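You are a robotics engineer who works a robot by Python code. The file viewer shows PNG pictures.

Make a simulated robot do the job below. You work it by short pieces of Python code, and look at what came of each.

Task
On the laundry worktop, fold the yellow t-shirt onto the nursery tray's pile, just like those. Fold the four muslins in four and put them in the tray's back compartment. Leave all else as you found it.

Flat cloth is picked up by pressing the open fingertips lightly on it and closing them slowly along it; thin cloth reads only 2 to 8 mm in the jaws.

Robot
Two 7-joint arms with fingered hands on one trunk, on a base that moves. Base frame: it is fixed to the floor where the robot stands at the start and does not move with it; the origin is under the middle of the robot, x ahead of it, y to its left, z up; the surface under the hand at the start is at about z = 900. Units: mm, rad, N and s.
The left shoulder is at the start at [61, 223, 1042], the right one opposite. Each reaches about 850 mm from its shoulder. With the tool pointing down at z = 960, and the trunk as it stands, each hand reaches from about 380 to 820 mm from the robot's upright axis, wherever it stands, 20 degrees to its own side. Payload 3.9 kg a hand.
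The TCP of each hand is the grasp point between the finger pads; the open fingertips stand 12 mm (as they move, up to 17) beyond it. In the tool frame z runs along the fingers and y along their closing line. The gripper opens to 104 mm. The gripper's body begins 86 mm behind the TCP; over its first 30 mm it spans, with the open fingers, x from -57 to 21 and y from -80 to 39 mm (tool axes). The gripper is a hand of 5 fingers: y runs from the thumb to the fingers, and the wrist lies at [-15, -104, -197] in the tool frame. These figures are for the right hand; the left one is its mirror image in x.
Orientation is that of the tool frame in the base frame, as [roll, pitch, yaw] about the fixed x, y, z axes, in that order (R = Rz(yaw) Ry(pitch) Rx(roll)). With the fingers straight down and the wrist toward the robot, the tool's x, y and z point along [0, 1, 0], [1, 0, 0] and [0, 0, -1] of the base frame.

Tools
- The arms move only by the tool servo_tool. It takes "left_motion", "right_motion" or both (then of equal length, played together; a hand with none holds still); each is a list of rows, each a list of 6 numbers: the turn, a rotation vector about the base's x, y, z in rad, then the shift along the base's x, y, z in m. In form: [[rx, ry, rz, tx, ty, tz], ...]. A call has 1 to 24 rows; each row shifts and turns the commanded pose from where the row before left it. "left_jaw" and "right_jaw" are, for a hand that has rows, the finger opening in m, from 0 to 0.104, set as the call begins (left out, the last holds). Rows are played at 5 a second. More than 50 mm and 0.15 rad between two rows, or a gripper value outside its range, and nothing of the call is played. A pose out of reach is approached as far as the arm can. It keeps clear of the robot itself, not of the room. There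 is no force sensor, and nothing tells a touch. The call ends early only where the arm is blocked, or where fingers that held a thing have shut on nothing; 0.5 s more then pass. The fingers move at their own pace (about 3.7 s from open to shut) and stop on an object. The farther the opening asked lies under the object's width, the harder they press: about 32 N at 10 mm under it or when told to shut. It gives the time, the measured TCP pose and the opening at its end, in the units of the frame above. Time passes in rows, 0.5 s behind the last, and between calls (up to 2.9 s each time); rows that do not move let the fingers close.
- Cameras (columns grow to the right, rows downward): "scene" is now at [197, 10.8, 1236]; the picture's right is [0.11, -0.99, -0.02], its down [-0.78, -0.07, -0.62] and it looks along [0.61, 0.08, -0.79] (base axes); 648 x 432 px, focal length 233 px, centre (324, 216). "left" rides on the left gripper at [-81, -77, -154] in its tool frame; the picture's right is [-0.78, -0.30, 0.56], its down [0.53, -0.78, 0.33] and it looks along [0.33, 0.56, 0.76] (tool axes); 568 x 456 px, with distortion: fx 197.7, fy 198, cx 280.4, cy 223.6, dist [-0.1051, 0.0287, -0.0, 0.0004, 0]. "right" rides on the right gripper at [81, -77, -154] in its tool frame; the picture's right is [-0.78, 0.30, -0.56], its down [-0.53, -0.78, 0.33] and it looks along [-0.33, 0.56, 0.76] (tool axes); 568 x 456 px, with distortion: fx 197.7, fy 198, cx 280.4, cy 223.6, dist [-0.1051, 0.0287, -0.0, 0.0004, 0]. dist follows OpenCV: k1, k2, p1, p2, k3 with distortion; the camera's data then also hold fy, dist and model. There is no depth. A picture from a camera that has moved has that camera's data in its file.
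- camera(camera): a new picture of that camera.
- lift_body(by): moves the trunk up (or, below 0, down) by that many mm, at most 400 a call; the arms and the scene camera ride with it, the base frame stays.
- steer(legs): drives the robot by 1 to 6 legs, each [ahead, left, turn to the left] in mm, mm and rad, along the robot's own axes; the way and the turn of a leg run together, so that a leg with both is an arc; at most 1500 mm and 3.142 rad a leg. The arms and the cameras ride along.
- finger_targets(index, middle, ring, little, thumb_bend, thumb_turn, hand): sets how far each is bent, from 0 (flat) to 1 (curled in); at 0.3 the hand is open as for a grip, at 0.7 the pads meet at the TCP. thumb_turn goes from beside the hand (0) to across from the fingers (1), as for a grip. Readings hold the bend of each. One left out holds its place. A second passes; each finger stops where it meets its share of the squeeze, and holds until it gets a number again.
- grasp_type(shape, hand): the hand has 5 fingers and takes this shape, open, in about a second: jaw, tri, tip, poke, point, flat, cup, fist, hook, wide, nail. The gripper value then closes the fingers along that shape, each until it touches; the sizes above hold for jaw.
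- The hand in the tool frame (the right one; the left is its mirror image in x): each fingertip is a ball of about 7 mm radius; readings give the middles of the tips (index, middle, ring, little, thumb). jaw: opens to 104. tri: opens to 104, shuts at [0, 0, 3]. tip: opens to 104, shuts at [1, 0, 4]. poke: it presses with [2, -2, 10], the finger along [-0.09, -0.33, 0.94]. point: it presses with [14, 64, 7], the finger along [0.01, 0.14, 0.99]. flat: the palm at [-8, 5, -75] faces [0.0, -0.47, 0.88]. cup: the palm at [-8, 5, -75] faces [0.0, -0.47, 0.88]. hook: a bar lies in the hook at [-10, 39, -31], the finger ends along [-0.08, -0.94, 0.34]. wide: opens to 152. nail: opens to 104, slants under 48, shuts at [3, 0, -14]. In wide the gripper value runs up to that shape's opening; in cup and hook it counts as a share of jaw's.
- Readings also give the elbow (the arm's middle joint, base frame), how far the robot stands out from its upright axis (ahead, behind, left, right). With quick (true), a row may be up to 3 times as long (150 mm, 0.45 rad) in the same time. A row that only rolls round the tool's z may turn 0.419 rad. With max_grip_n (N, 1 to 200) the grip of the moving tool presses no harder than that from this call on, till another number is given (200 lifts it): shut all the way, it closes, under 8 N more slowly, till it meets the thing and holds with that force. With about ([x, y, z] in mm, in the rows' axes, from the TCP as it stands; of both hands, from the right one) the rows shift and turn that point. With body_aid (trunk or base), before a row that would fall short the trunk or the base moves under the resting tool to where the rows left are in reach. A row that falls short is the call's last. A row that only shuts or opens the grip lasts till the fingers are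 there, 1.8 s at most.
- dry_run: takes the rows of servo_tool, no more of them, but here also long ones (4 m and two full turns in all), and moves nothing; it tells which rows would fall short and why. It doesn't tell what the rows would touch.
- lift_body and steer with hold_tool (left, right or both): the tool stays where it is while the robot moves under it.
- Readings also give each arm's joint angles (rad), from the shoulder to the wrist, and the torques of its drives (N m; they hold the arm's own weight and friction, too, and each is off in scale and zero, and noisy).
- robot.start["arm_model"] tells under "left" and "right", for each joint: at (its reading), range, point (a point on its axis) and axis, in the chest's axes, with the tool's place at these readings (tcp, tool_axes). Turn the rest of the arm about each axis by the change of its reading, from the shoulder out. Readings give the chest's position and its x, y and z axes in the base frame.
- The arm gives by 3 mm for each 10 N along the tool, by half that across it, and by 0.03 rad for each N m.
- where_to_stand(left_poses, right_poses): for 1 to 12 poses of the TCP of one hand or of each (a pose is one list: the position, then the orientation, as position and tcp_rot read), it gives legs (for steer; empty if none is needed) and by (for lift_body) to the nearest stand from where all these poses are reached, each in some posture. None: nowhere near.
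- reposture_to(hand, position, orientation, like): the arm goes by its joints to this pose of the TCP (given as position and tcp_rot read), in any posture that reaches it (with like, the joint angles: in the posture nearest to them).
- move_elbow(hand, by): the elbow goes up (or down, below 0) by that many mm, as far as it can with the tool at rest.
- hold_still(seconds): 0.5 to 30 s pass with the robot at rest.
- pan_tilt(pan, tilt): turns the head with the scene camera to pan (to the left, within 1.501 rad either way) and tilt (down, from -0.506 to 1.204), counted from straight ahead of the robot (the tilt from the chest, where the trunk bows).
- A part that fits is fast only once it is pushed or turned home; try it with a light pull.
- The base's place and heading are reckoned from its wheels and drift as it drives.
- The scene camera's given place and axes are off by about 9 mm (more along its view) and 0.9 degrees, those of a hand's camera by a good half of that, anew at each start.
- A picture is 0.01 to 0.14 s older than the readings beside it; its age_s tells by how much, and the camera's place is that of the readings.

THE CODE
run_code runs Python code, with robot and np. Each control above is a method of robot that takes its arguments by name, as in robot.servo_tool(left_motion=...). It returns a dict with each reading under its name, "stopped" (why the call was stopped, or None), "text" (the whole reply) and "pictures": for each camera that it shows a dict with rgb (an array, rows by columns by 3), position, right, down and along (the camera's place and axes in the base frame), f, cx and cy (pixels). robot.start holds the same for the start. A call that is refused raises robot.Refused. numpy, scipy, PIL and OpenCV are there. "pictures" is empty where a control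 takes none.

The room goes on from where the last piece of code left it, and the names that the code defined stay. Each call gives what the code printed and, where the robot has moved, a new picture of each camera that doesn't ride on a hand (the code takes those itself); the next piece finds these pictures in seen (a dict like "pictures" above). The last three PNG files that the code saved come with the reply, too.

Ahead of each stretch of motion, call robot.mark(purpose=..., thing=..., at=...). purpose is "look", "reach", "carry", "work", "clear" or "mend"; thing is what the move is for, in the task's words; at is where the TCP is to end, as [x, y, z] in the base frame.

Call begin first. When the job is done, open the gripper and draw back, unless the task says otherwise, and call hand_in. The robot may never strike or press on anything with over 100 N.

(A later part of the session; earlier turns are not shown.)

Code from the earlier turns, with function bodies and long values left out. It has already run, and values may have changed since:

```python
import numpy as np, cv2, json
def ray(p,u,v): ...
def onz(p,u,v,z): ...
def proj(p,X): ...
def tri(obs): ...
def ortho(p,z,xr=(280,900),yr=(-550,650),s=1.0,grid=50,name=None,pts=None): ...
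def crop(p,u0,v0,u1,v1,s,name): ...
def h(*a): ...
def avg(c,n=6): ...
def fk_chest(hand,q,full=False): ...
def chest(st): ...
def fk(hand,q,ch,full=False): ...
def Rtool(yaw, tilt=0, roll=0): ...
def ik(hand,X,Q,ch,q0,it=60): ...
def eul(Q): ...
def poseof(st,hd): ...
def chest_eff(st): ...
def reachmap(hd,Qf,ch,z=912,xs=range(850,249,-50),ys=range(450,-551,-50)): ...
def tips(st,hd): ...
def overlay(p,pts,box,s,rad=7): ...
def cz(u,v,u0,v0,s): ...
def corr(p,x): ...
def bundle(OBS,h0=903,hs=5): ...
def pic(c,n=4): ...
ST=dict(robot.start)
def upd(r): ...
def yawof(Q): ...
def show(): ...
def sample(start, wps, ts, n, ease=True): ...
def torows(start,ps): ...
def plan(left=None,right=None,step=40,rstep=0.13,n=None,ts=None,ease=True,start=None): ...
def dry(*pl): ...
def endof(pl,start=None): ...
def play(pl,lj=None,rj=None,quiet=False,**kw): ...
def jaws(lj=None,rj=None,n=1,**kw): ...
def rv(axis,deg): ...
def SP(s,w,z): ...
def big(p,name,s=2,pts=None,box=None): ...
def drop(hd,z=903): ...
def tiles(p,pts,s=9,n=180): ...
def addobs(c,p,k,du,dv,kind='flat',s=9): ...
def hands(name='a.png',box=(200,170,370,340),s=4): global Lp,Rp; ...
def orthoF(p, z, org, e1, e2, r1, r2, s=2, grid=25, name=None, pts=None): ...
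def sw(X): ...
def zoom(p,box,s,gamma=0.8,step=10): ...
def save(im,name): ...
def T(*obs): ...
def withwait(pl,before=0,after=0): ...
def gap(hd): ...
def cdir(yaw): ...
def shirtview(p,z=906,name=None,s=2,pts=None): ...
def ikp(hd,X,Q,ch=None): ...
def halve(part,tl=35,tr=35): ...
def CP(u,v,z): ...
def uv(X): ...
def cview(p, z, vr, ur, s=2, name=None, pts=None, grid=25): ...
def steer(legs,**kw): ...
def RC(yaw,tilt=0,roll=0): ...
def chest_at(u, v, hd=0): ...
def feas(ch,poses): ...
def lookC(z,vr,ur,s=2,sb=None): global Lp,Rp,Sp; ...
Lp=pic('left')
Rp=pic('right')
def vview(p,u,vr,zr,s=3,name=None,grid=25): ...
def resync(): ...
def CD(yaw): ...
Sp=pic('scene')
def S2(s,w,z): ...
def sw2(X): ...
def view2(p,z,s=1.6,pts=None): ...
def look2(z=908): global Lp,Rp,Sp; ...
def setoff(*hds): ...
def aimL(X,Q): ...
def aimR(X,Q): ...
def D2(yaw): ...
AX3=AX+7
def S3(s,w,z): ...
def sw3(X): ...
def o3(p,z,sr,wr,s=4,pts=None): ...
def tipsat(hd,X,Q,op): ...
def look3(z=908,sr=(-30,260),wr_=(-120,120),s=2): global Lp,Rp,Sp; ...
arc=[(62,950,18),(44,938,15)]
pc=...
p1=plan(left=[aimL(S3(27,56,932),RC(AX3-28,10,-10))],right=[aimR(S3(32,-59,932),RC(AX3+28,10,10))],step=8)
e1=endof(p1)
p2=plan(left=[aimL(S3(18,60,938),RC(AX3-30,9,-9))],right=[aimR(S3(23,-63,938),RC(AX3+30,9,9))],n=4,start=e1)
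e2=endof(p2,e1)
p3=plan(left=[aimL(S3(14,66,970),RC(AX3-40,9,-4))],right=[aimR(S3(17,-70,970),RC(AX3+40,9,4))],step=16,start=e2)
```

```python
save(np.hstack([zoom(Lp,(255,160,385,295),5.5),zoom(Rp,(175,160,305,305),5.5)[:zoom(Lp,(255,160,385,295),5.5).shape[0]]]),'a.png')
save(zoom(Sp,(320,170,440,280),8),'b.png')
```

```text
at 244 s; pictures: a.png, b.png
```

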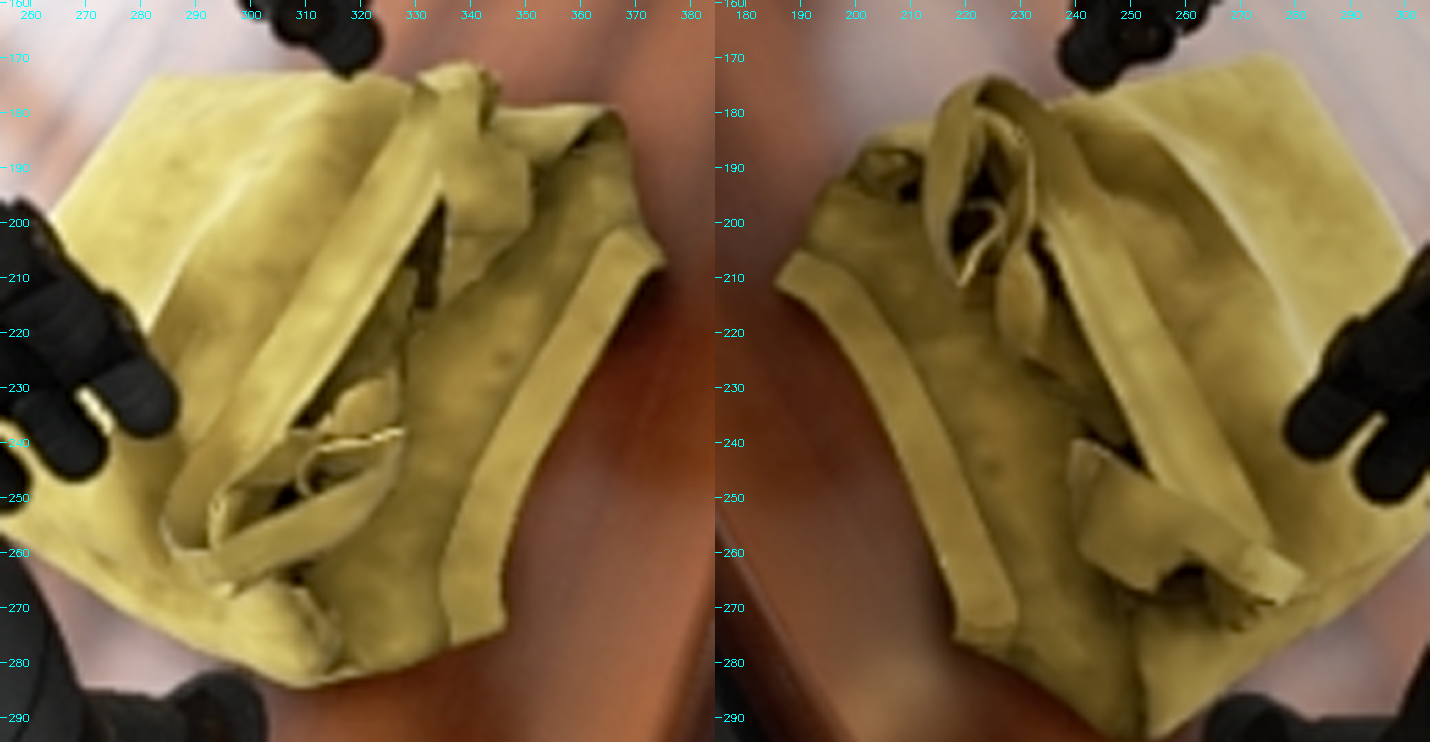

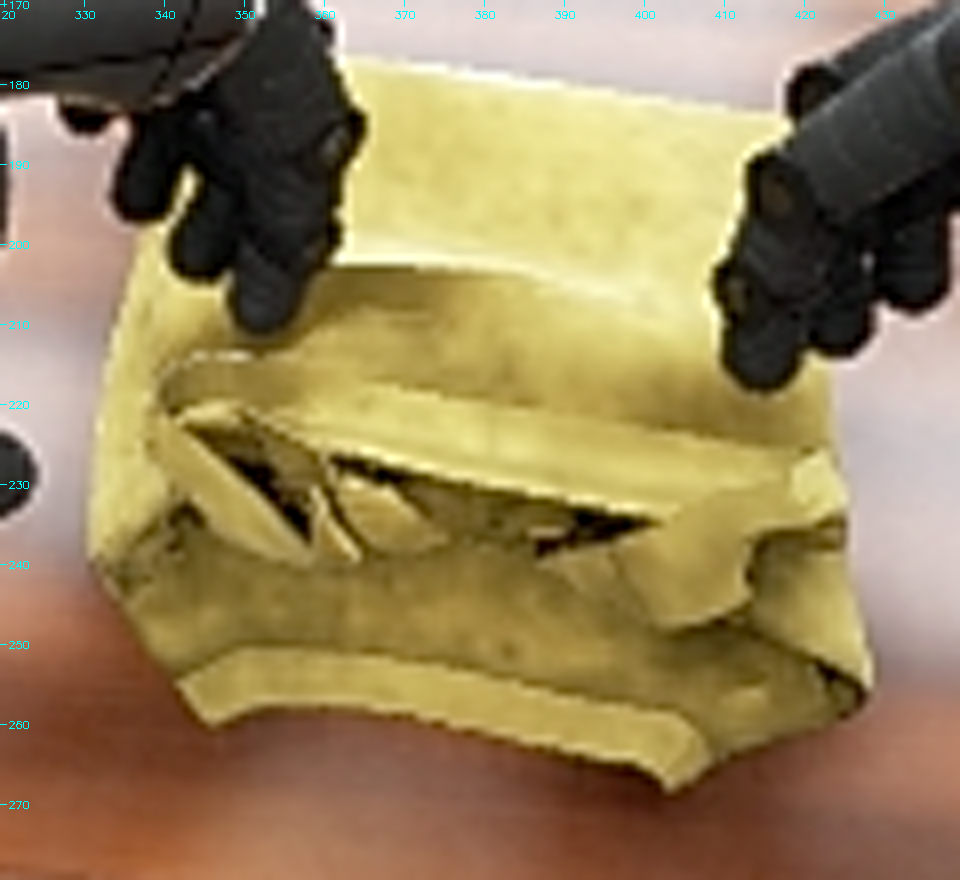

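```python
def t3(*obs):
    X,e=T(*obs); return [float(x) for x in sw3(X)], np.round(e,1)
print('collar L',t3((Lp,346.5,274.5),(Rp,185.5,211.5),(Sp,346,260.3)))
print('collar R',t3((Lp,375.5,207.5),(Rp,218,275.5),(Sp,403,268.5)))
print('flap L tip',t3((Lp,327.5,237.5),(Rp,219,211.5),(Sp,364,239.5)))
print('hem L top',t3((Lp,285,257),(Rp,223,174),(Sp,341,216)))
print('hem R corner',t3((Lp,340,171.5),(Rp,281,265),(Sp,423,226)))
print('shoulder R',t3((Lp,367,180),(Rp,252.5,295),(Sp,428.5,255)))
print('shoulder L',t3((Lp,310,284),(Rp,200,186),(Sp,330.5,239)))
print('flap R tip',t3((Lp,336,214),(Rp,240,240),(Sp,395,238)))
print('fold R',t3((Lp,283,173),(Sp,420,184)))
print('fold L',t3((Rp,278,170),(Sp,347,175)))
```

```text
collar L ([-18.8, 42.0, 901.3], array([0.4, 0.5, 0.2]))
collar R ([-16.9, -44.8, 905.3], array([0.3, 0.7, 0.8]))
flap L tip ([6.2, 18.6, 930.5], array([0.7, 0.4, 0.7]))
hem L top ([28.3, 59.8, 947.5], array([2.4, 4.3, 2.1]))
hem R corner ([35.5, -66.7, 942.0], array([5.9, 3. , 3.8]))
shoulder R ([8.7, -81.1, 909.7], array([1.1, 0.4, 1.5]))
shoulder L ([10.4, 71.5, 909.0], array([0.6, 0.5, 0.7]))
flap R tip ([19.9, -21.6, 922.0], array([4.9, 2.3, 6.9]))
fold R ([157.3, -72.0, 918.1], array([1., 1.]))
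fold L ([130.5, 65.3, 941.2], array([1.8, 1.8]))
at 244 s; pictures: none, as the robot has not moved
```

```python
setoff('left','right')
QL=RC(AX3-30,12,0); QR=RC(AX3+30,12,0)
XL=S3(30,53,920.3); XR=S3(30,-61,920.3)
for hd,X,Q in [('left',XL,QL),('right',XR,QR)]:
    print(hd,{k:[float(x) for x in sw3(v)] for k,v in tipsat(hd,X,Q,62).items()})
p0=plan(left=[aimL(S3(32,54,968),QL)],right=[aimR(S3(32,-62,968),QR)],n=4)
e0=endof(p0)
pa=plan(left=[aimL(XL,QL)],right=[aimR(XR,QR)],step=14,start=e0)
ea=endof(pa,e0)
pb=plan(left=[aimL(S3(30,53,914.5),QL)],right=[aimR(S3(30,-61,914.5),QR)],n=10,start=ea,ease=False)
print(dry(p0,pa,pb))
print(uv(S3(30,-4,0)))
```

```text
OFF {'left': array([-1.8,  4.3,  4.8]), 'right': array([-3.2,  3.9,  4.6])}
left {'index': [59.8, 28.9, 924.9], 'middle': [68.4, 43.5, 924.3], 'ring': [76.8, 57.8, 928.4], 'little': [80.6, 73.0, 944.0], 'thumb': [-2.6, 71.8, 909.8], 'cam': [-103.5, 36.5, 1054.9]}
right {'index': [59.8, -36.9, 924.9], 'middle': [68.4, -51.5, 924.3], 'ring': [76.8, -65.8, 928.4], 'little': [80.6, -81.0, 944.0], 'thumb': [-2.6, -79.8, 909.8], 'cam': [-103.5, -44.5, 1054.9]}
DRY 19 rows: every row is in reach
True
[ 400. -128.    0.]
at 244 s; pictures: scene
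```

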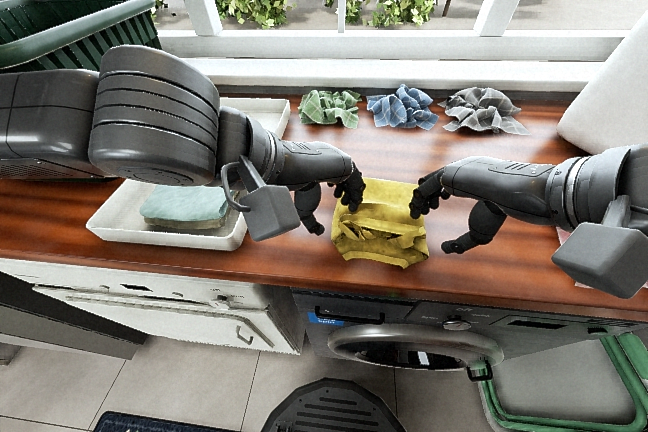

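```python
robot.mark(purpose="reach", thing="yellow t-shirt", at=list(XR))
play(p0,lj=62,rj=62,quiet=True)
play(pa)
hands('a.png',box=(200,160,380,340),s=4)
```

```text
left pos [409.6  47.1 920.2] err [ 2.2 -4.2 -4.9] rot err [-0.1  0.1  0.1] yaw -19 w 60.8 tipz [917.5 917.  921.2 933.  901.8] q [ 2.05  0.69 -1.64  2.41  0.98 -1.15  1.3 ]
right pos [437.1 -65.  921.9] err [10.3 -3.7 -3. ] rot err [-0.1  0.1 -1.1] yaw 39 w 62.8 tipz [918.7 918.7 922.1 935.6 903.6] q [ 1.84  0.9  -1.39  2.55  0.98 -1.41  1.3 ]
clock 247.2 stopped None
at 247 s; pictures: scene, a.png
```

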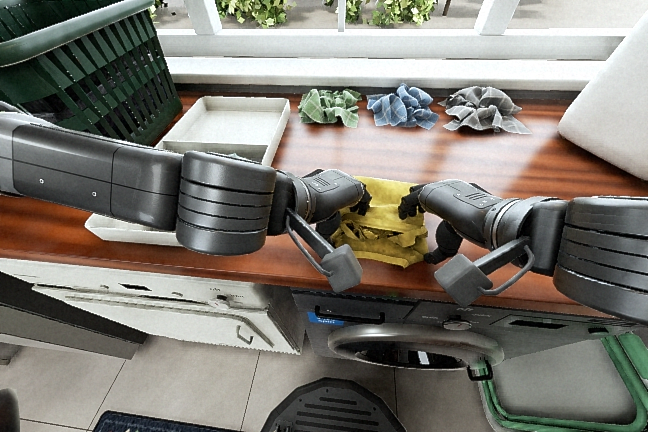

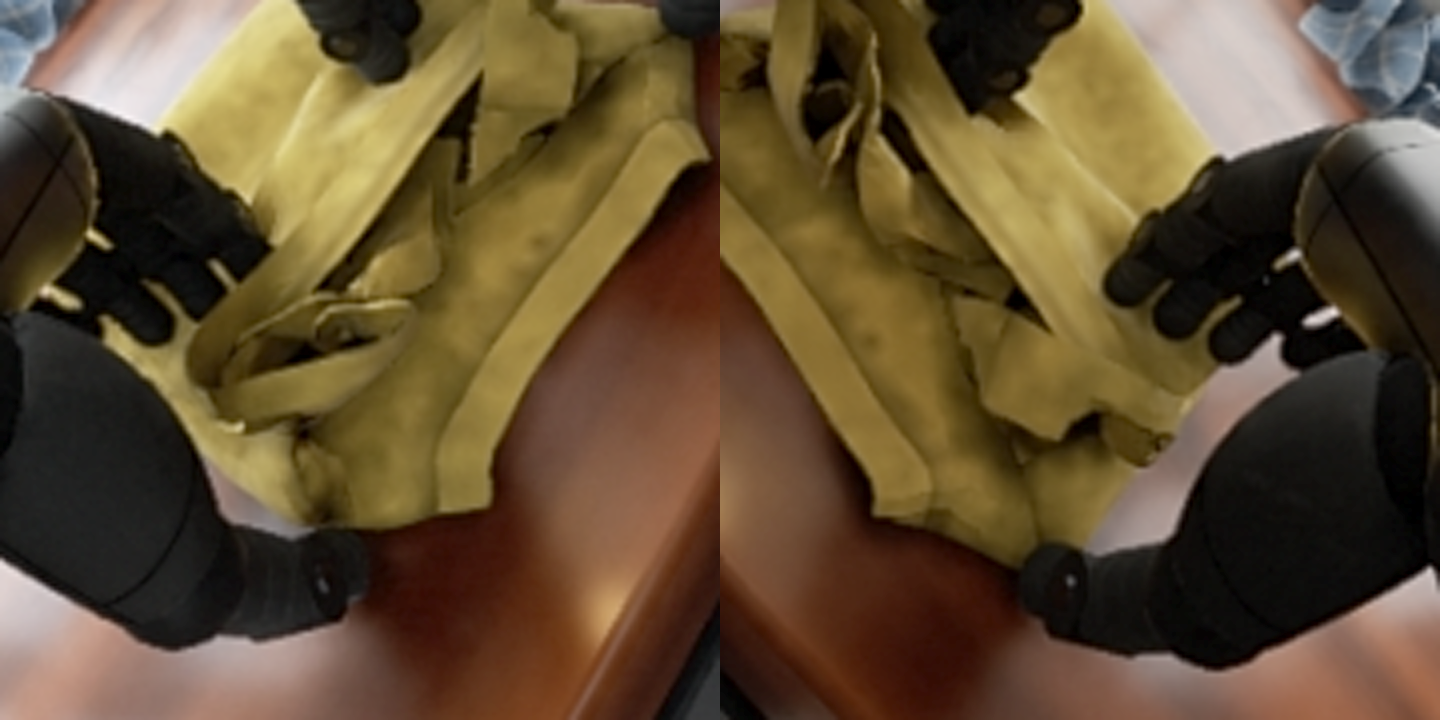

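```python
QR2=RC(AX3+30,9,0); QL2=RC(AX3-30,11,0)
pb=plan(left=[aimL(S3(30,53,917.5),QL),aimL(S3(31,53,914.3),QL2)],right=[aimR(S3(34,-61,916.5),RC(AX3+30,10,0)),aimR(S3(33,-61,913.8),QR2)],n=10,ease=False)
if dry(pb):
    play(withwait(pb,after=3),lj=0,rj=0,max_grip_n=20)
    print(gap('left'),gap('right'))
    robot.mark(purpose="carry", thing="yellow t-shirt", at=list(CP(548,152,958)))
    p=plan(left=[aimL(S3(46,54,955),QL2)],right=[aimR(S3(48,-62,955),QR2)],step=14)
    play(p); print(gap('left'),gap('right'))
    Sp=pic('scene');Lp=pic('left');Rp=pic('right')
    save(np.hstack([zoom(Lp,(220,150,400,330),4),zoom(Rp,(160,150,340,330),4)]),'a.png')
    save(zoom(Sp,(310,150,450,280),6),'b.png')
```

```text
DRY 10 rows: every row is in reach
left pos [412.   47.5 917.4] err [ 3.7 -3.9 -1.7] rot err [-0.3 -0.3  0.1] yaw -19 w 2.4 tipz [908.1 909.  909.8 923.1 906.7] q [ 2.04  0.68 -1.64  2.4   0.98 -1.14  1.29]
right pos [433.2 -63.3 917.5] err [ 3.5 -2.6 -0.9] rot err [ 0.4 -0.6  0.2] yaw 41 w 0.8 tipz [908.6 907.4 911.4 923.8 906.9] q [ 1.84  0.89 -1.4   2.54  1.01 -1.4   1.27]
clock 250.3 stopped None
[17.8 21.4] [17.6 16.4]
left pos [425.4  51.3 955.3] err [ 2.5 -3.9 -4.5] rot err [-0.1  0.1  0.1] yaw -19 w 0.0 tipz [943.5 946.1 947.9 960.4 943.5] q [ 2.14  0.68 -1.61  2.32  1.15 -1.12  1.19]
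right pos [448.4 -62.6 955.4] err [ 3.7 -3.6 -4.2] rot err [-0.2  0.1 -0. ] yaw 40 w 0.0 tipz [945.7 945.1 949.2 961.6 944.9] q [ 1.94  0.89 -1.34  2.44  1.18 -1.4   1.19]
clock 251.7 stopped None
[15.6 20.3] [17.4 16.4]
at 252 s; pictures: scene, a.png, b.png
```

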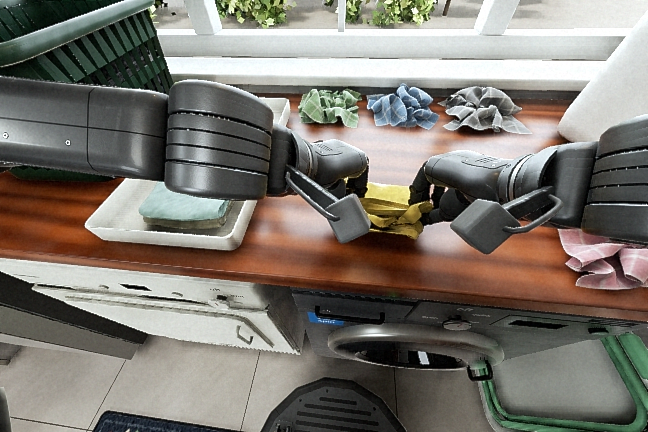

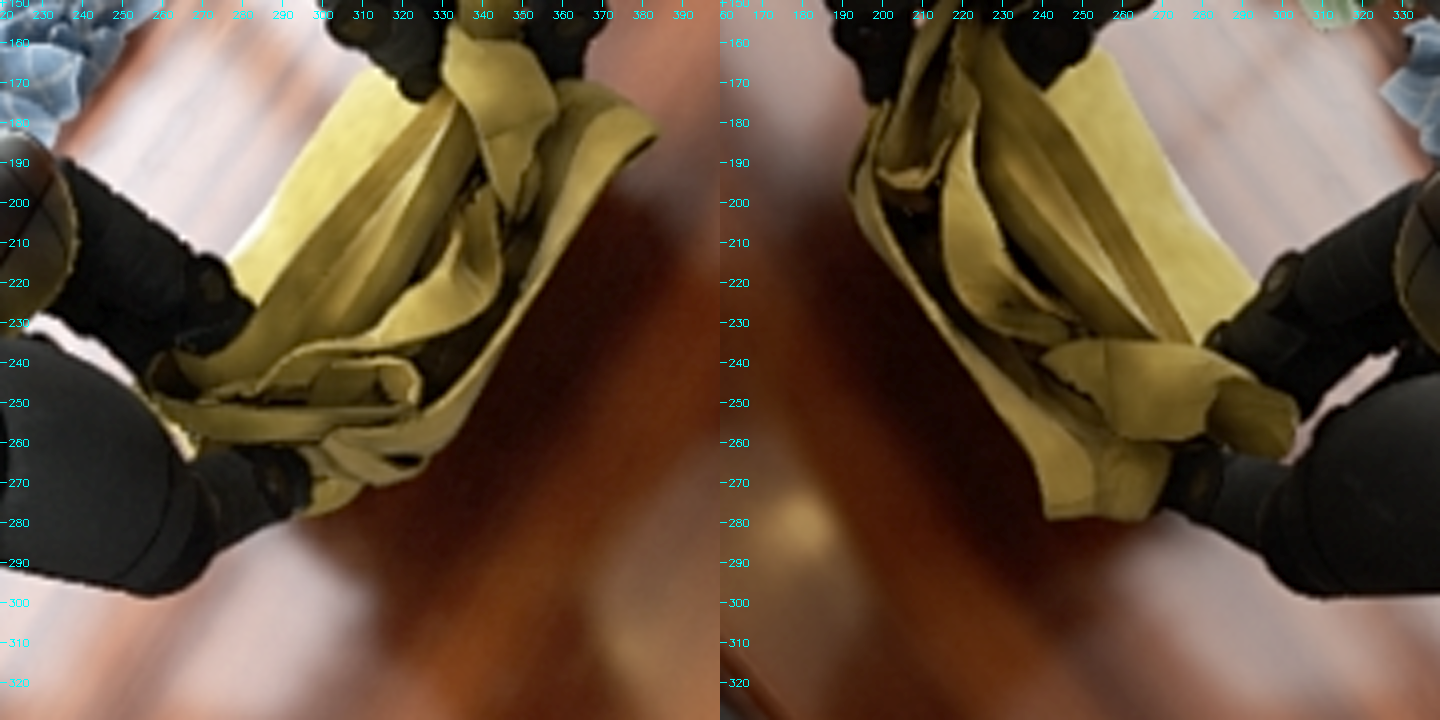

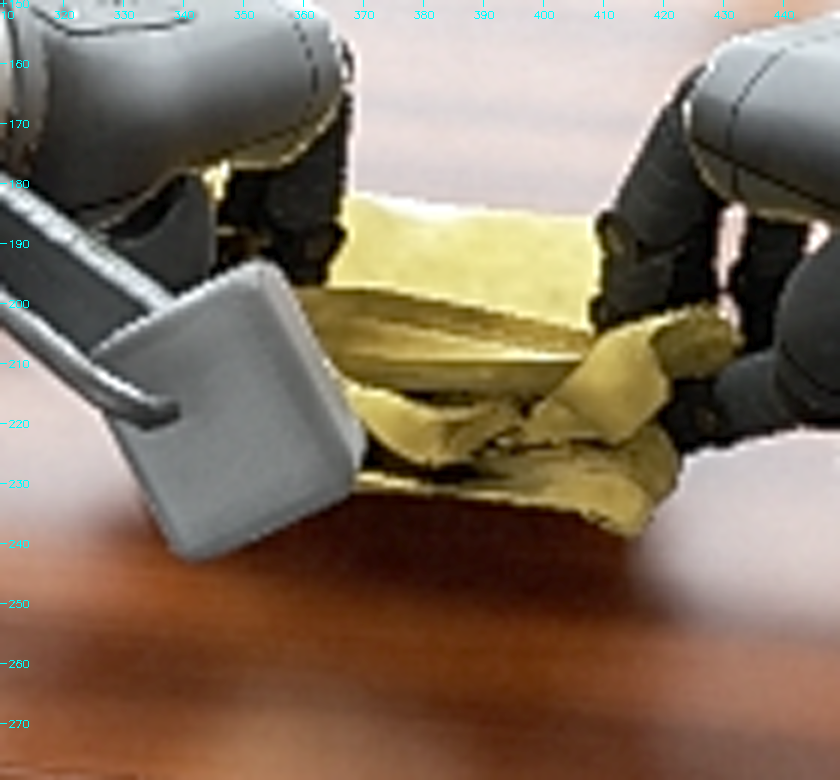

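```python
print(uv(onz(Sp,183,105,900)),uv(onz(Sp,118,180,900)),uv(onz(Sp,20,180,900)))
for px in [(150,2),(75,28),(2,57)]:
    A=onz(Sp,px[0],px[1],1000); C=np.array(Sp['position']); a=uv(A); c=uv(C); 
    for vv in (340,370):
        t=(vv-c[1])/(a[1]-c[1]); print(px,vv,(c+t*(a-c)).round())
HW=59
pl=plan(left=[aimL(S3(80,54,1005),RC(AX3-29,8,0)),aimL(CP(490,-110+HW,1060),RC(-33,4,0)),aimL(CP(490,-60+HW,1095),RC(-32,2,0))],
        right=[aimR(S3(81,-63,1005),RC(AX3+31,7,0)),aimR(CP(488,-110-HW,1060),RC(29,4,0)),aimR(CP(490,-60-HW,1095),RC(32,2,0))],step=26)
if dry(pl):
    play(pl); print(gap('left'),gap('right'))
    Sp=pic('scene');Lp=pic('left');Rp=pic('right')
    save(np.hstack([Lp['rgb'],Rp['rgb']]).astype(np.uint8),'a.png')
    save(np.hstack([vview(p,490,(-180,60),(880,1140),2) for p in (Lp,Sp,Rp)]),'b.png')
```

```text
[827. 434. 900.] [502. 416. 900.] [485. 637. 900.]
(150, 2) 340 [ 760.  340. 1141.]
(150, 2) 370 [ 802.  370. 1134.]
(75, 28) 340 [ 568.  340. 1144.]
(75, 28) 370 [ 597.  370. 1137.]
(2, 57) 340 [ 455.  340. 1143.]
(2, 57) 370 [ 475.  370. 1136.]
DRY 10 rows: every row is in reach
left pos [ 471.1  138.1 1094.4] err [ 2.8 -4.4 -5.4] rot err [-0.3 -0.3  0.2] yaw -15 w 0.0 tipz [1082.3 1082.7 1086.8 1099.4 1084.7] q [ 2.32  0.7  -1.46  1.8   1.7  -1.34  0.64]
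right pos [ 504.1   26.6 1095.3] err [ 3.6 -2.4 -4.3] rot err [-0.1  0.  -0. ] yaw 48 w 0.0 tipz [1084.1 1083.6 1088.5 1100.8 1085.3] q [ 2.15  0.51 -1.25  1.75  1.54 -1.5   0.75]
clock 254.2 stopped None
[16.7 18.5] [17.4 16.4]
at 255 s; pictures: scene, a.png, b.png
```

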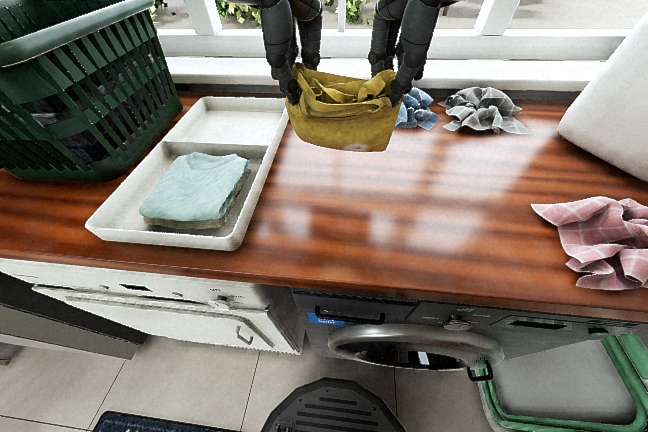

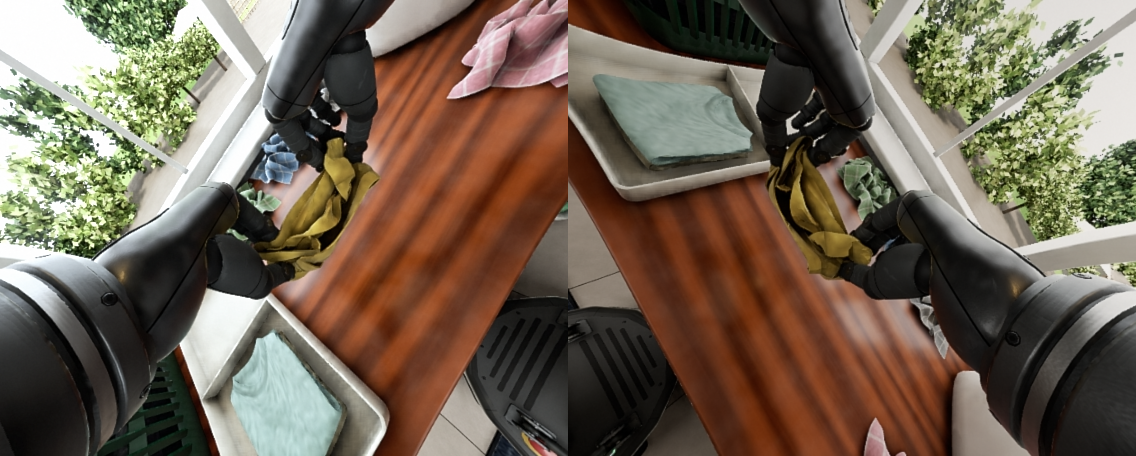

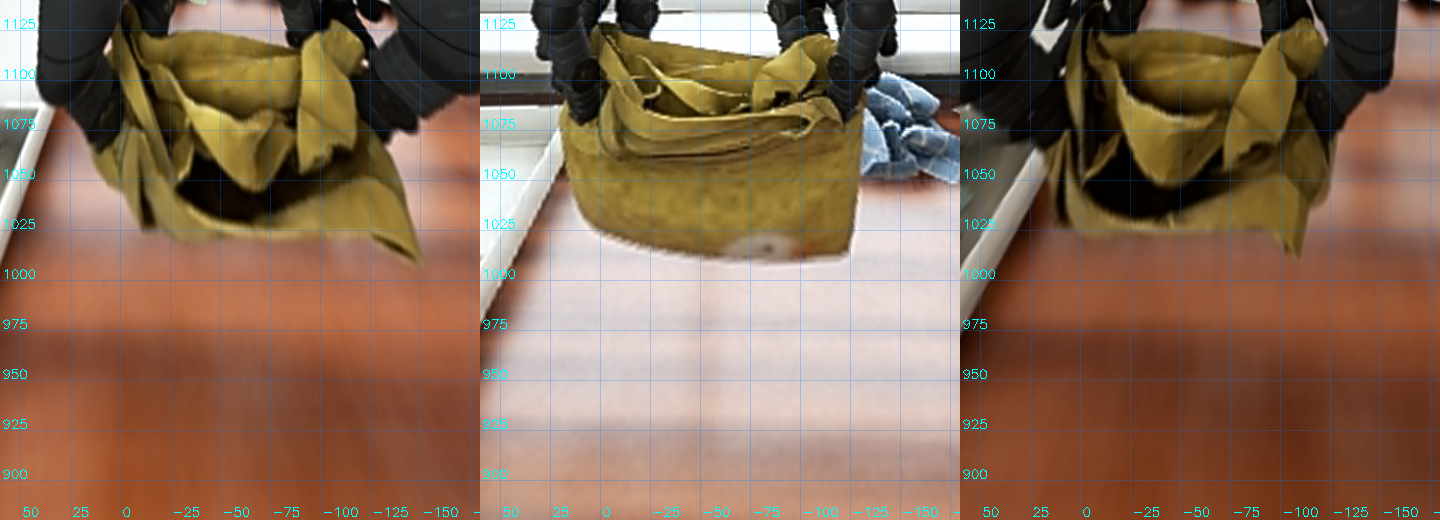

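```python
print({k:(v if not hasattr(v,'shape') else v) for k,v in ST.items() if 'elbow' in k})
print([ (j['range']) for j in robot.start['arm_model']['left']['joints']] if 'joints' in robot.start['arm_model']['left'] else robot.start['arm_model']['left'].keys())
Sa=Sp
steer([[0,170,0]])
print(gap('left'),gap('right'))
Sp=pic('scene');Lp=pic('left');Rp=pic('right')
print(uv(poseof(ST,'left')[0]),uv(poseof(ST,'right')[0]))
save(np.hstack([zoom(Sa,(0,0,300,260),2.5),zoom(Sp,(0,0,300,260),2.5)]),'a.png')
save(np.hstack([zoom(Sa,(270,40,420,170),5),zoom(Sp,(270,40,420,170),5)]),'b.png')
save(np.hstack([Lp['rgb'],Rp['rgb']]).astype(np.uint8),'c.png')
```

```text
{'left_elbow': [159.0, 391.0, 1185.0], 'right_elbow': [430.0, -347.0, 1164.0]}
dict_keys(['at', 'range', 'point', 'axis', 'slides', 'tcp', 'tool_axes'])
base [  7.8   -91.7     0.288] -> [-40.9    73.6     0.293] None
left pos [ 419.3  308.2 1094.6] err [ 0.9 -1.9 -5.2] rot err [-0.3 -0.3  0.1] yaw -15 w 0.0 tipz [1082.5 1082.9 1087.  1099.6 1084.9] q [ 2.32  0.7  -1.46  1.8   1.7  -1.34  0.64]
right pos [ 452.3  196.2 1094.9] err [ 1.2 -0.5 -4.7] rot err [-0.2 -0.1 -0.2] yaw 49 w 0.0 tipz [1083.7 1083.2 1088.2 1100.6 1084.9] q [ 2.16  0.51 -1.25  1.75  1.54 -1.5   0.75]
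clock 257.0 stopped None
[16.7 18.5] [17.4 16.4]
[ 490.  176. 1095.] [ 489.   60. 1095.]
at 257 s; pictures: scene, a.png, b.png, c.png
```

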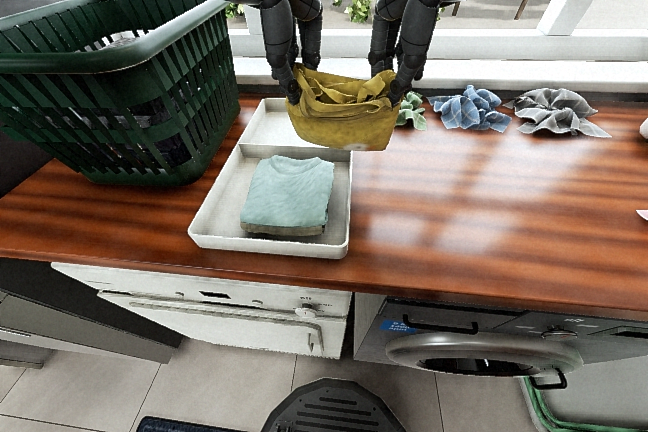

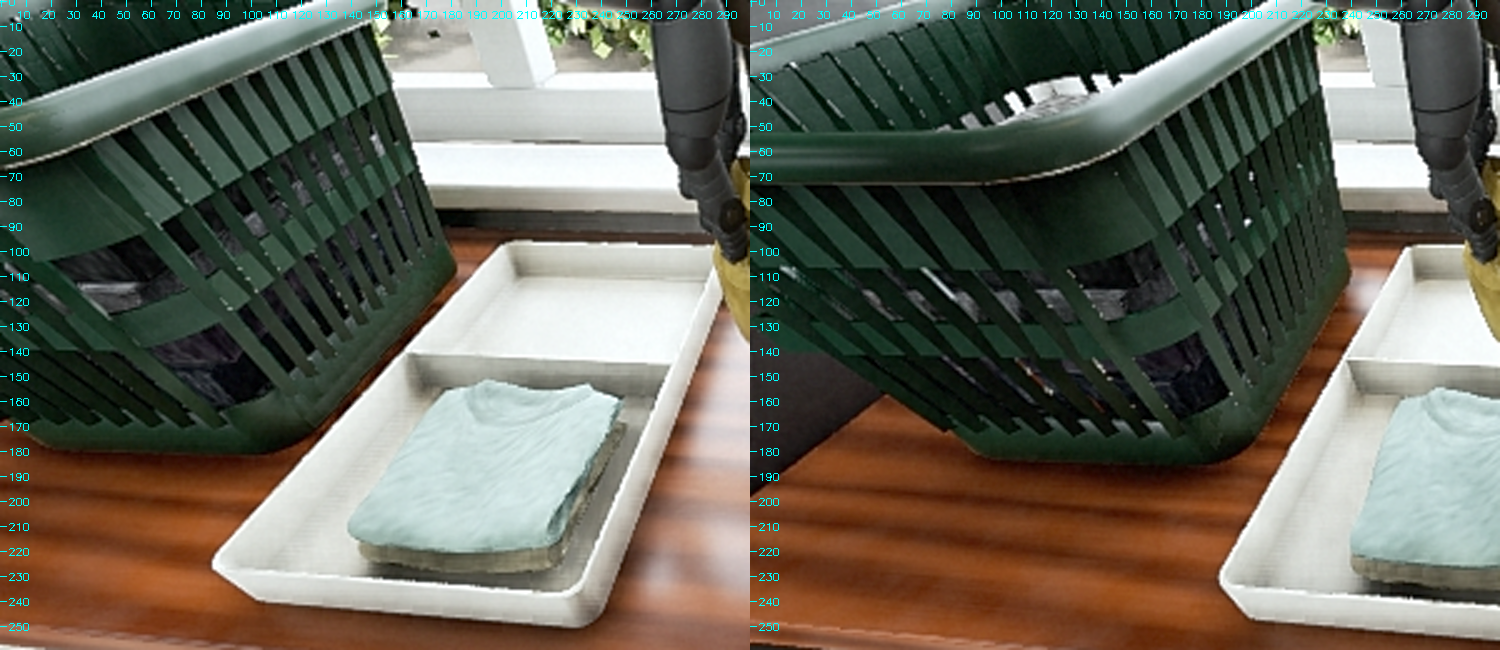

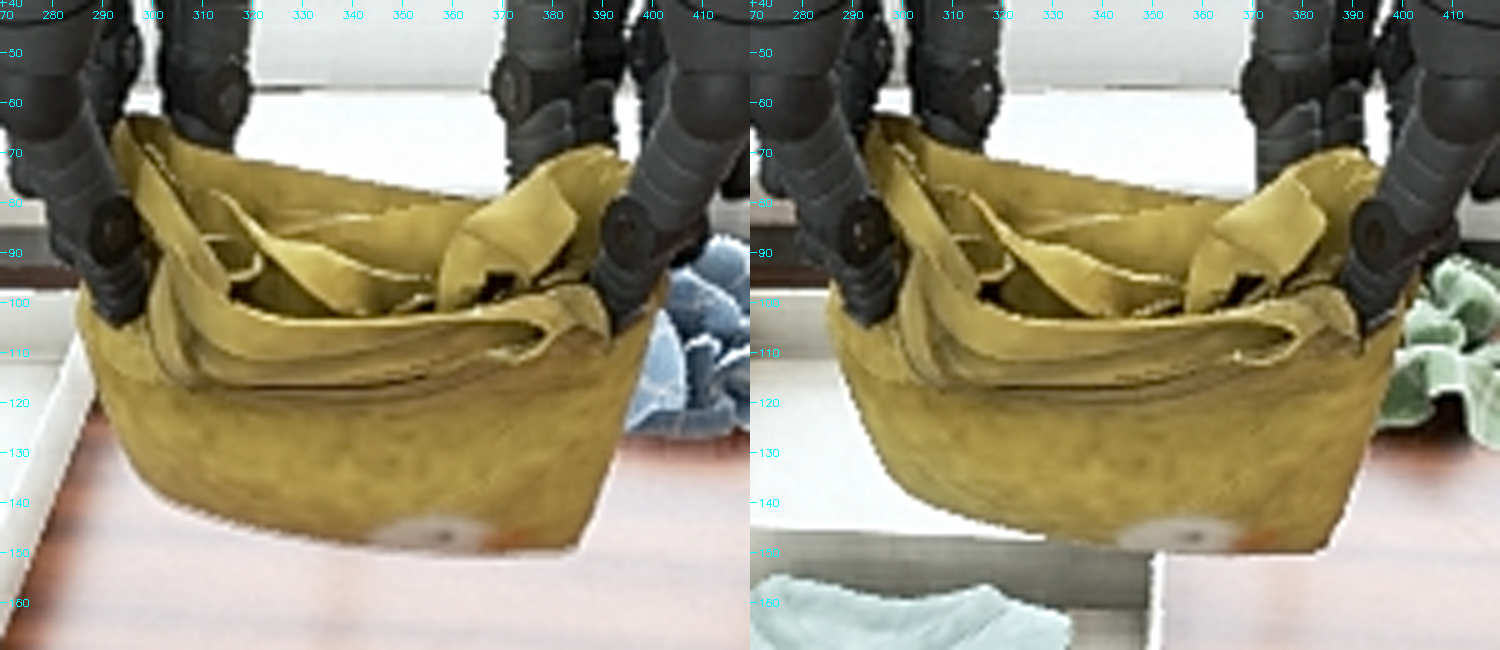

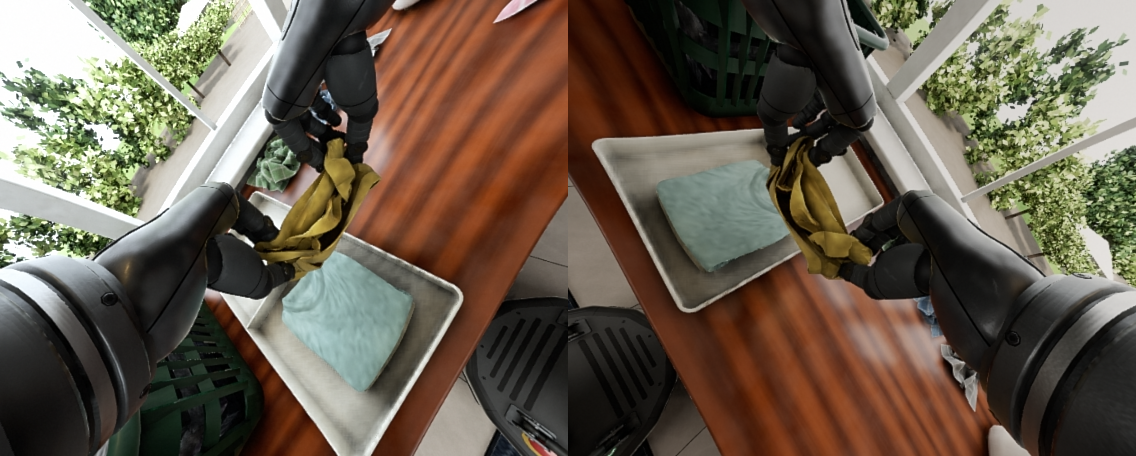

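```python
def raydir(p,u,v):
    A=onz(p,u,v,1000); d=A-np.array(p['position']); d/=np.linalg.norm(d)
    return d if d@np.array(p['along'])>0 else -d
def line2(pa,a1,a2,pb,bs):
    n=np.cross(raydir(pa,*a1),raydir(pa,*a2)); Ca=np.array(pa['position']); Cb=np.array(pb['position'])
    return [uv(Cb+raydir(pb,*b)*((Ca-Cb)@n)/(raydir(pb,*b)@n)) for b in bs]
r=line2(Sa,(40,56),(150,8),Sp,[(150,56),(180,35),(222,6)]); print(r)
zr=r[0][2]
print([uv(onz(Sp,a,b,zr)) for a,b in [(140,62),(125,69),(100,73),(50,73),(0,73)]])
print(robot.start['arm_model']['left']['range'],robot.start['arm_model']['right']['range'])
save(np.hstack([cview(p,934,(90,360),(340,620),2) for p in (Sa,Sp,Lp,Rp)][1:]),'a.png')
print(uv(np.array(ST['left_elbow'])))
```

```text
[array([ 543.,  403., 1117.]), array([ 649.,  413., 1115.]), array([ 886.,  432., 1112.])]
[array([ 518.,  403., 1117.]), array([ 494.,  409., 1117.]), array([ 480.,  434., 1117.]), array([ 477.,  505., 1117.]), array([ 474.,  577., 1117.])]
[[-1.15192, 2.96706], [-0.40143, 2.56563], [-2.56563, 2.56563], [0.03491, 2.51327], [-2.86234, 2.86234], [-2.00713, 2.00713], [-3.00197, 3.00197]] [[-1.15192, 2.96706], [-0.40143, 2.56563], [-2.56563, 2.56563], [0.03491, 2.51327], [-2.86234, 2.86234], [-2.00713, 2.00713], [-3.00197, 3.00197]]
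[ 261.  506. 1185.]
at 257 s; pictures: a.png
```

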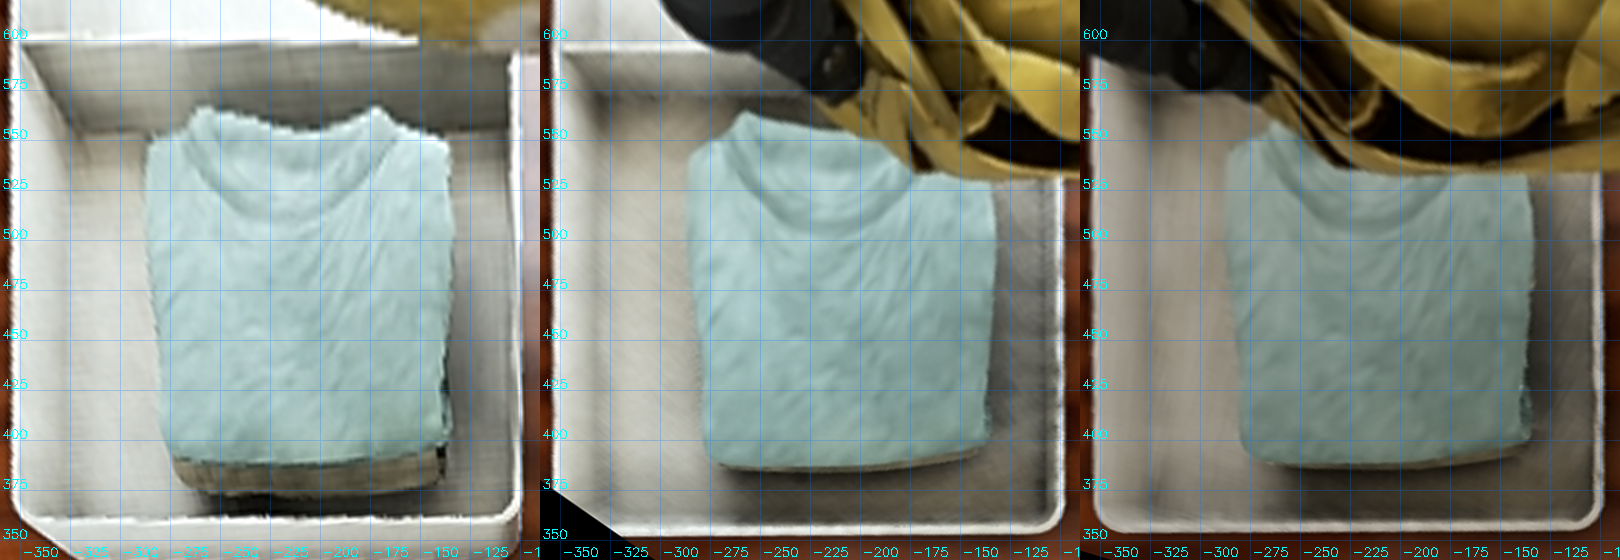

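```python
EV=CD(90)
def RB(yaw,back,roll=0):
    return rv(EV,back)@RC(yaw,0,roll) if not hasattr(RC(0),'as_matrix') else rv(EV,back)*RC(yaw,0,roll)
print(np.round(RB(0,25)@np.array([0,0,1.]),2), CD(0))
setoff('left','right')
VC=210
pl=plan(left=[aimL(CP(440,165+HW,1100),RB(-31,12)),aimL(CP(395,VC+HW,1090),RB(-29,28))],right=[aimR(CP(440,165-HW,1100),RB(33,12)),aimR(CP(395,VC-HW,1090),RB(35,28))],step=22,rstep=0.08)
pe=plan(left=[aimL(CP(395,VC+HW,1090),RB(-29,28)),aimL(CP(450,VC+HW,1040),RB(-29,30)),aimL(CP(545,VC+HW,965),RB(-29,25))],right=[aimR(CP(395,VC-HW,1090),RB(35,28)),aimR(CP(450,VC-HW,1040),RB(35,30)),aimR(CP(545,VC-HW,965),RB(35,25))],step=45)
print(dry(pl),dry(pe))
```

```text
[-0.41 -0.12 -0.91] [0.95881973 0.28401534 0.        ]
OFF {'left': array([-0.9,  1.9,  5.2]), 'right': array([-1.2,  0.5,  4.7])}
DRY 8 rows: every row is in reach
DRY 12 rows: every row is in reach
True True
at 257 s; pictures: scene
```

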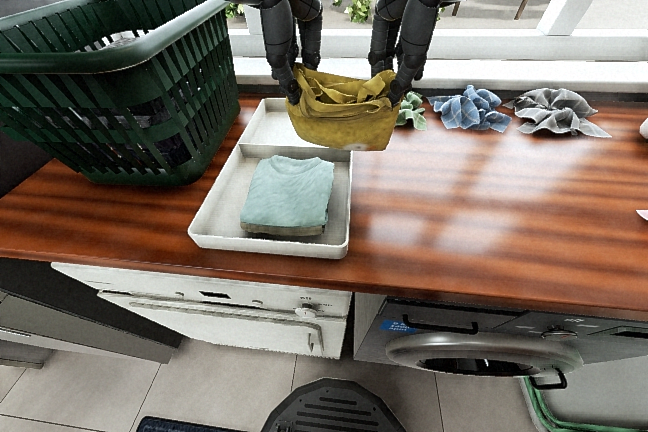

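```python
play(pl); print(gap('left'),gap('right'), uv(np.array(ST['left_elbow'])))
Sp=pic('scene');Lp=pic('left');Rp=pic('right')
save(np.hstack([Lp['rgb'],Rp['rgb']]).astype(np.uint8),'a.png')
save(zoom(Sp,(130,40,360,270),4),'b.png')
print(uv(np.array(Sp['position'])),uv(np.array(Lp['position'])),uv(np.array(Rp['position'])))
```

```text
left pos [ 301.9  369.8 1088.9] err [ 0.5 -2.2 -6.3] rot err [ 0.  -0.5  0.5] yaw -15 w 0.0 tipz [1076.  1071.5 1074.9 1082.6 1083.2] q [ 2.32  0.87 -1.44  1.75  2.13 -1.72  0.6 ]
right pos [ 336.2  255.8 1089.3] err [ 1.5 -1.7 -5.4] rot err [-0.2 -0.4 -0.2] yaw 55 w 0.0 tipz [1075.  1071.7 1073.3 1079.5 1081.9] q [ 2.13  0.22 -1.2   1.51  1.9  -1.67  0.93]
clock 259.0 stopped None
[16.8 18.6] [17.4 14.8] [ 228.  548. 1166.]
[ 182.  107. 1232.] [ 374.  236. 1273.] [ 371.  177. 1276.]
at 260 s; pictures: scene, a.png, b.png
```

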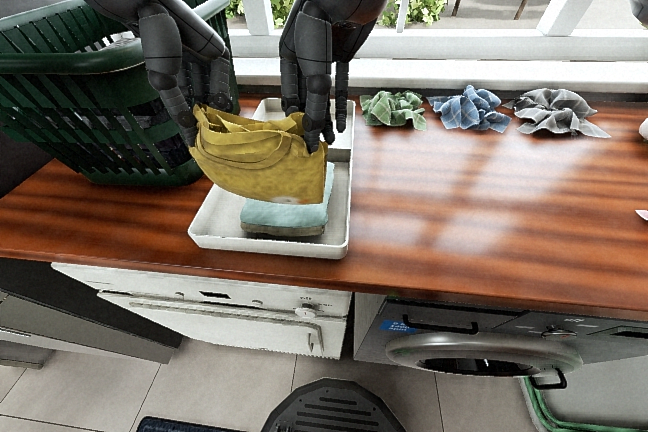

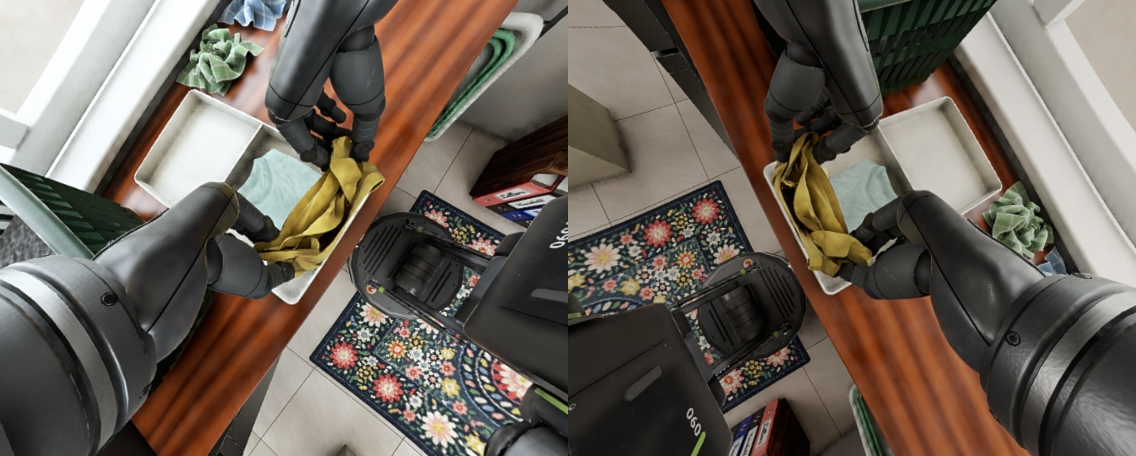

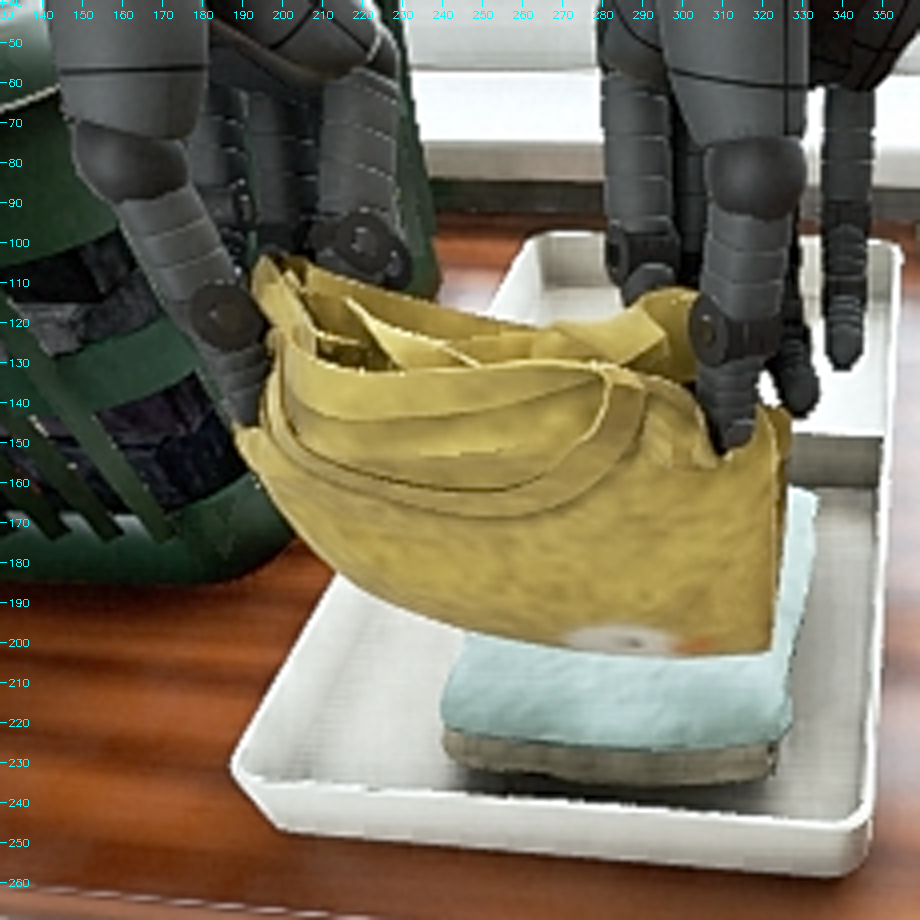

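```python
def onsphere(p,u,v,C0,r):
    C=np.array(p['position']); d=raydir(p,u,v); b=(C0-C)@d; h=r*r-(np.sum((C0-C)**2)-b*b)
    return uv(C+d*(b+np.sqrt(max(h,0))))
XRn=poseof(ST,'right')[0]; XLn=poseof(ST,'left')[0]; print(uv(XLn),uv(XRn))
for r in (115,125,135,145):
    print(r,onsphere(Sp,322,202,XRn,r),onsphere(Sp,270,202,(XRn+XLn)/2,r),onsphere(Sp,225,189,XLn,r),onsphere(Sp,215,182,XLn,r))
XRa=CP(490,-119,1095)
for r in (115,125,135,145): print(r,onsphere(Sa,385,149,XRa,r),onsphere(Sa,300,139,CP(490,-1,1095),r))
```

```text
[ 394.  269. 1089.] [ 395.  150. 1089.]
115 [408. 141. 975.] [402. 219. 975.] [418. 293. 979.] [425. 310. 986.]
125 [416. 143. 966.] [410. 223. 966.] [426. 299. 972.] [432. 315. 979.]
135 [424. 144. 958.] [417. 226. 957.] [432. 304. 964.] [439. 321. 973.]
145 [431. 145. 949.] [424. 230. 949.] [439. 310. 957.] [445. 326. 966.]
115 [ 528. -131.  987.] [539.  18. 993.]
125 [ 538. -133.  980.] [548.  20. 987.]
135 [ 547. -134.  974.] [557.  22. 980.]
145 [ 556. -136.  967.] [566.  25. 974.]
at 260 s; pictures: none, as the robot has not moved
```

```python
r=robot.move_elbow(hand='left',by=110)
print(r['text'][:600]); print(uv(np.array(r['left_elbow'])), r['stopped'])
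ST=r
pl=plan(left=[aimL(CP(362,VC-4+HW,1075),RB(-29,30)),aimL(CP(352,VC-4+HW,1050),RB(-29,32))],right=[aimR(CP(362,VC-4-HW,1075),RB(35,30)),aimR(CP(354,VC-4-HW,1050),RB(35,32))],step=16)
print(dry(pl))
```

```text
clock: 261.7
left_position: [302.5, 369.5, 1088.8]
left_tcp_rot: [-2.71, 0.234, 1.408]
left_grip_width: 0.0
left_shape: jaw
left_bend: [0.67, 0.68, 0.72, 0.72, 0.69, 1.0]
left_fingertips: [[-7.4, 6.9, 5.4], [10.7, 8.7, 5.0], [27.6, 0.9, 0.5], [41.7, 1.6, -12.1], [2.1, -9.9, 2.5]]
left_joint angles: [2.95, 0.719, -2.34, 1.744, 2.539, -1.354, 0.255]
left_joint torques: [10.71, -5.53, 4.12, -4.81, -0.16, -0.16, -0.05]
left_elbow: [-6.0, 534.0, 1275.0]
right_position: [336.5, 256.3, 1089.3]
right_tcp_rot: [-2.732, -0.265, 2.407]
right_grip_width: 0.0
right_shape: jaw
right_bend: [0.65, 0.67, 0.71,
[ 146.  514. 1275.] None
DRY 5 rows: every row is in reach
True
at 262 s; pictures: scene
```

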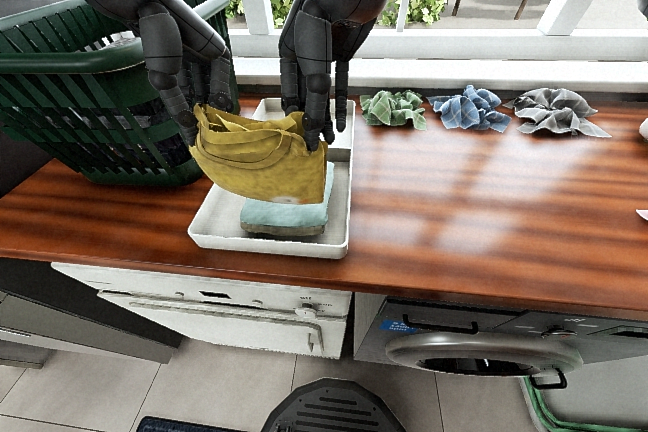

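```python
play(pl); print(gap('left'),gap('right'), uv(np.array(ST['left_elbow'])))
Sp=pic('scene');Lp=pic('left');Rp=pic('right')
save(np.hstack([Lp['rgb'],Rp['rgb']]).astype(np.uint8),'a.png')
save(zoom(Sp,(130,100,360,290),5),'b.png')
```

```text
left pos [ 262.4  353.1 1049. ] err [ 1.1 -2.9 -6.2] rot err [ 0.1 -0.3  0.3] yaw -16 w 0.0 tipz [1036.1 1031.  1034.1 1040.9 1043.9] q [ 2.79  0.89 -2.11  1.94  2.39 -1.4   0.48]
right pos [ 298.1  239.9 1048.8] err [ 1.6 -2.1 -5.9] rot err [-0.2 -0.5  0.1] yaw 56 w 0.0 tipz [1034.3 1030.4 1031.6 1036.8 1041.7] q [ 2.06  0.28 -1.22  1.71  1.94 -1.59  1.05]
clock 263.4 stopped None
[16.8 18.6] [17.4 15.2] [ 159.  552. 1227.]
at 263 s; pictures: scene, a.png, b.png
```

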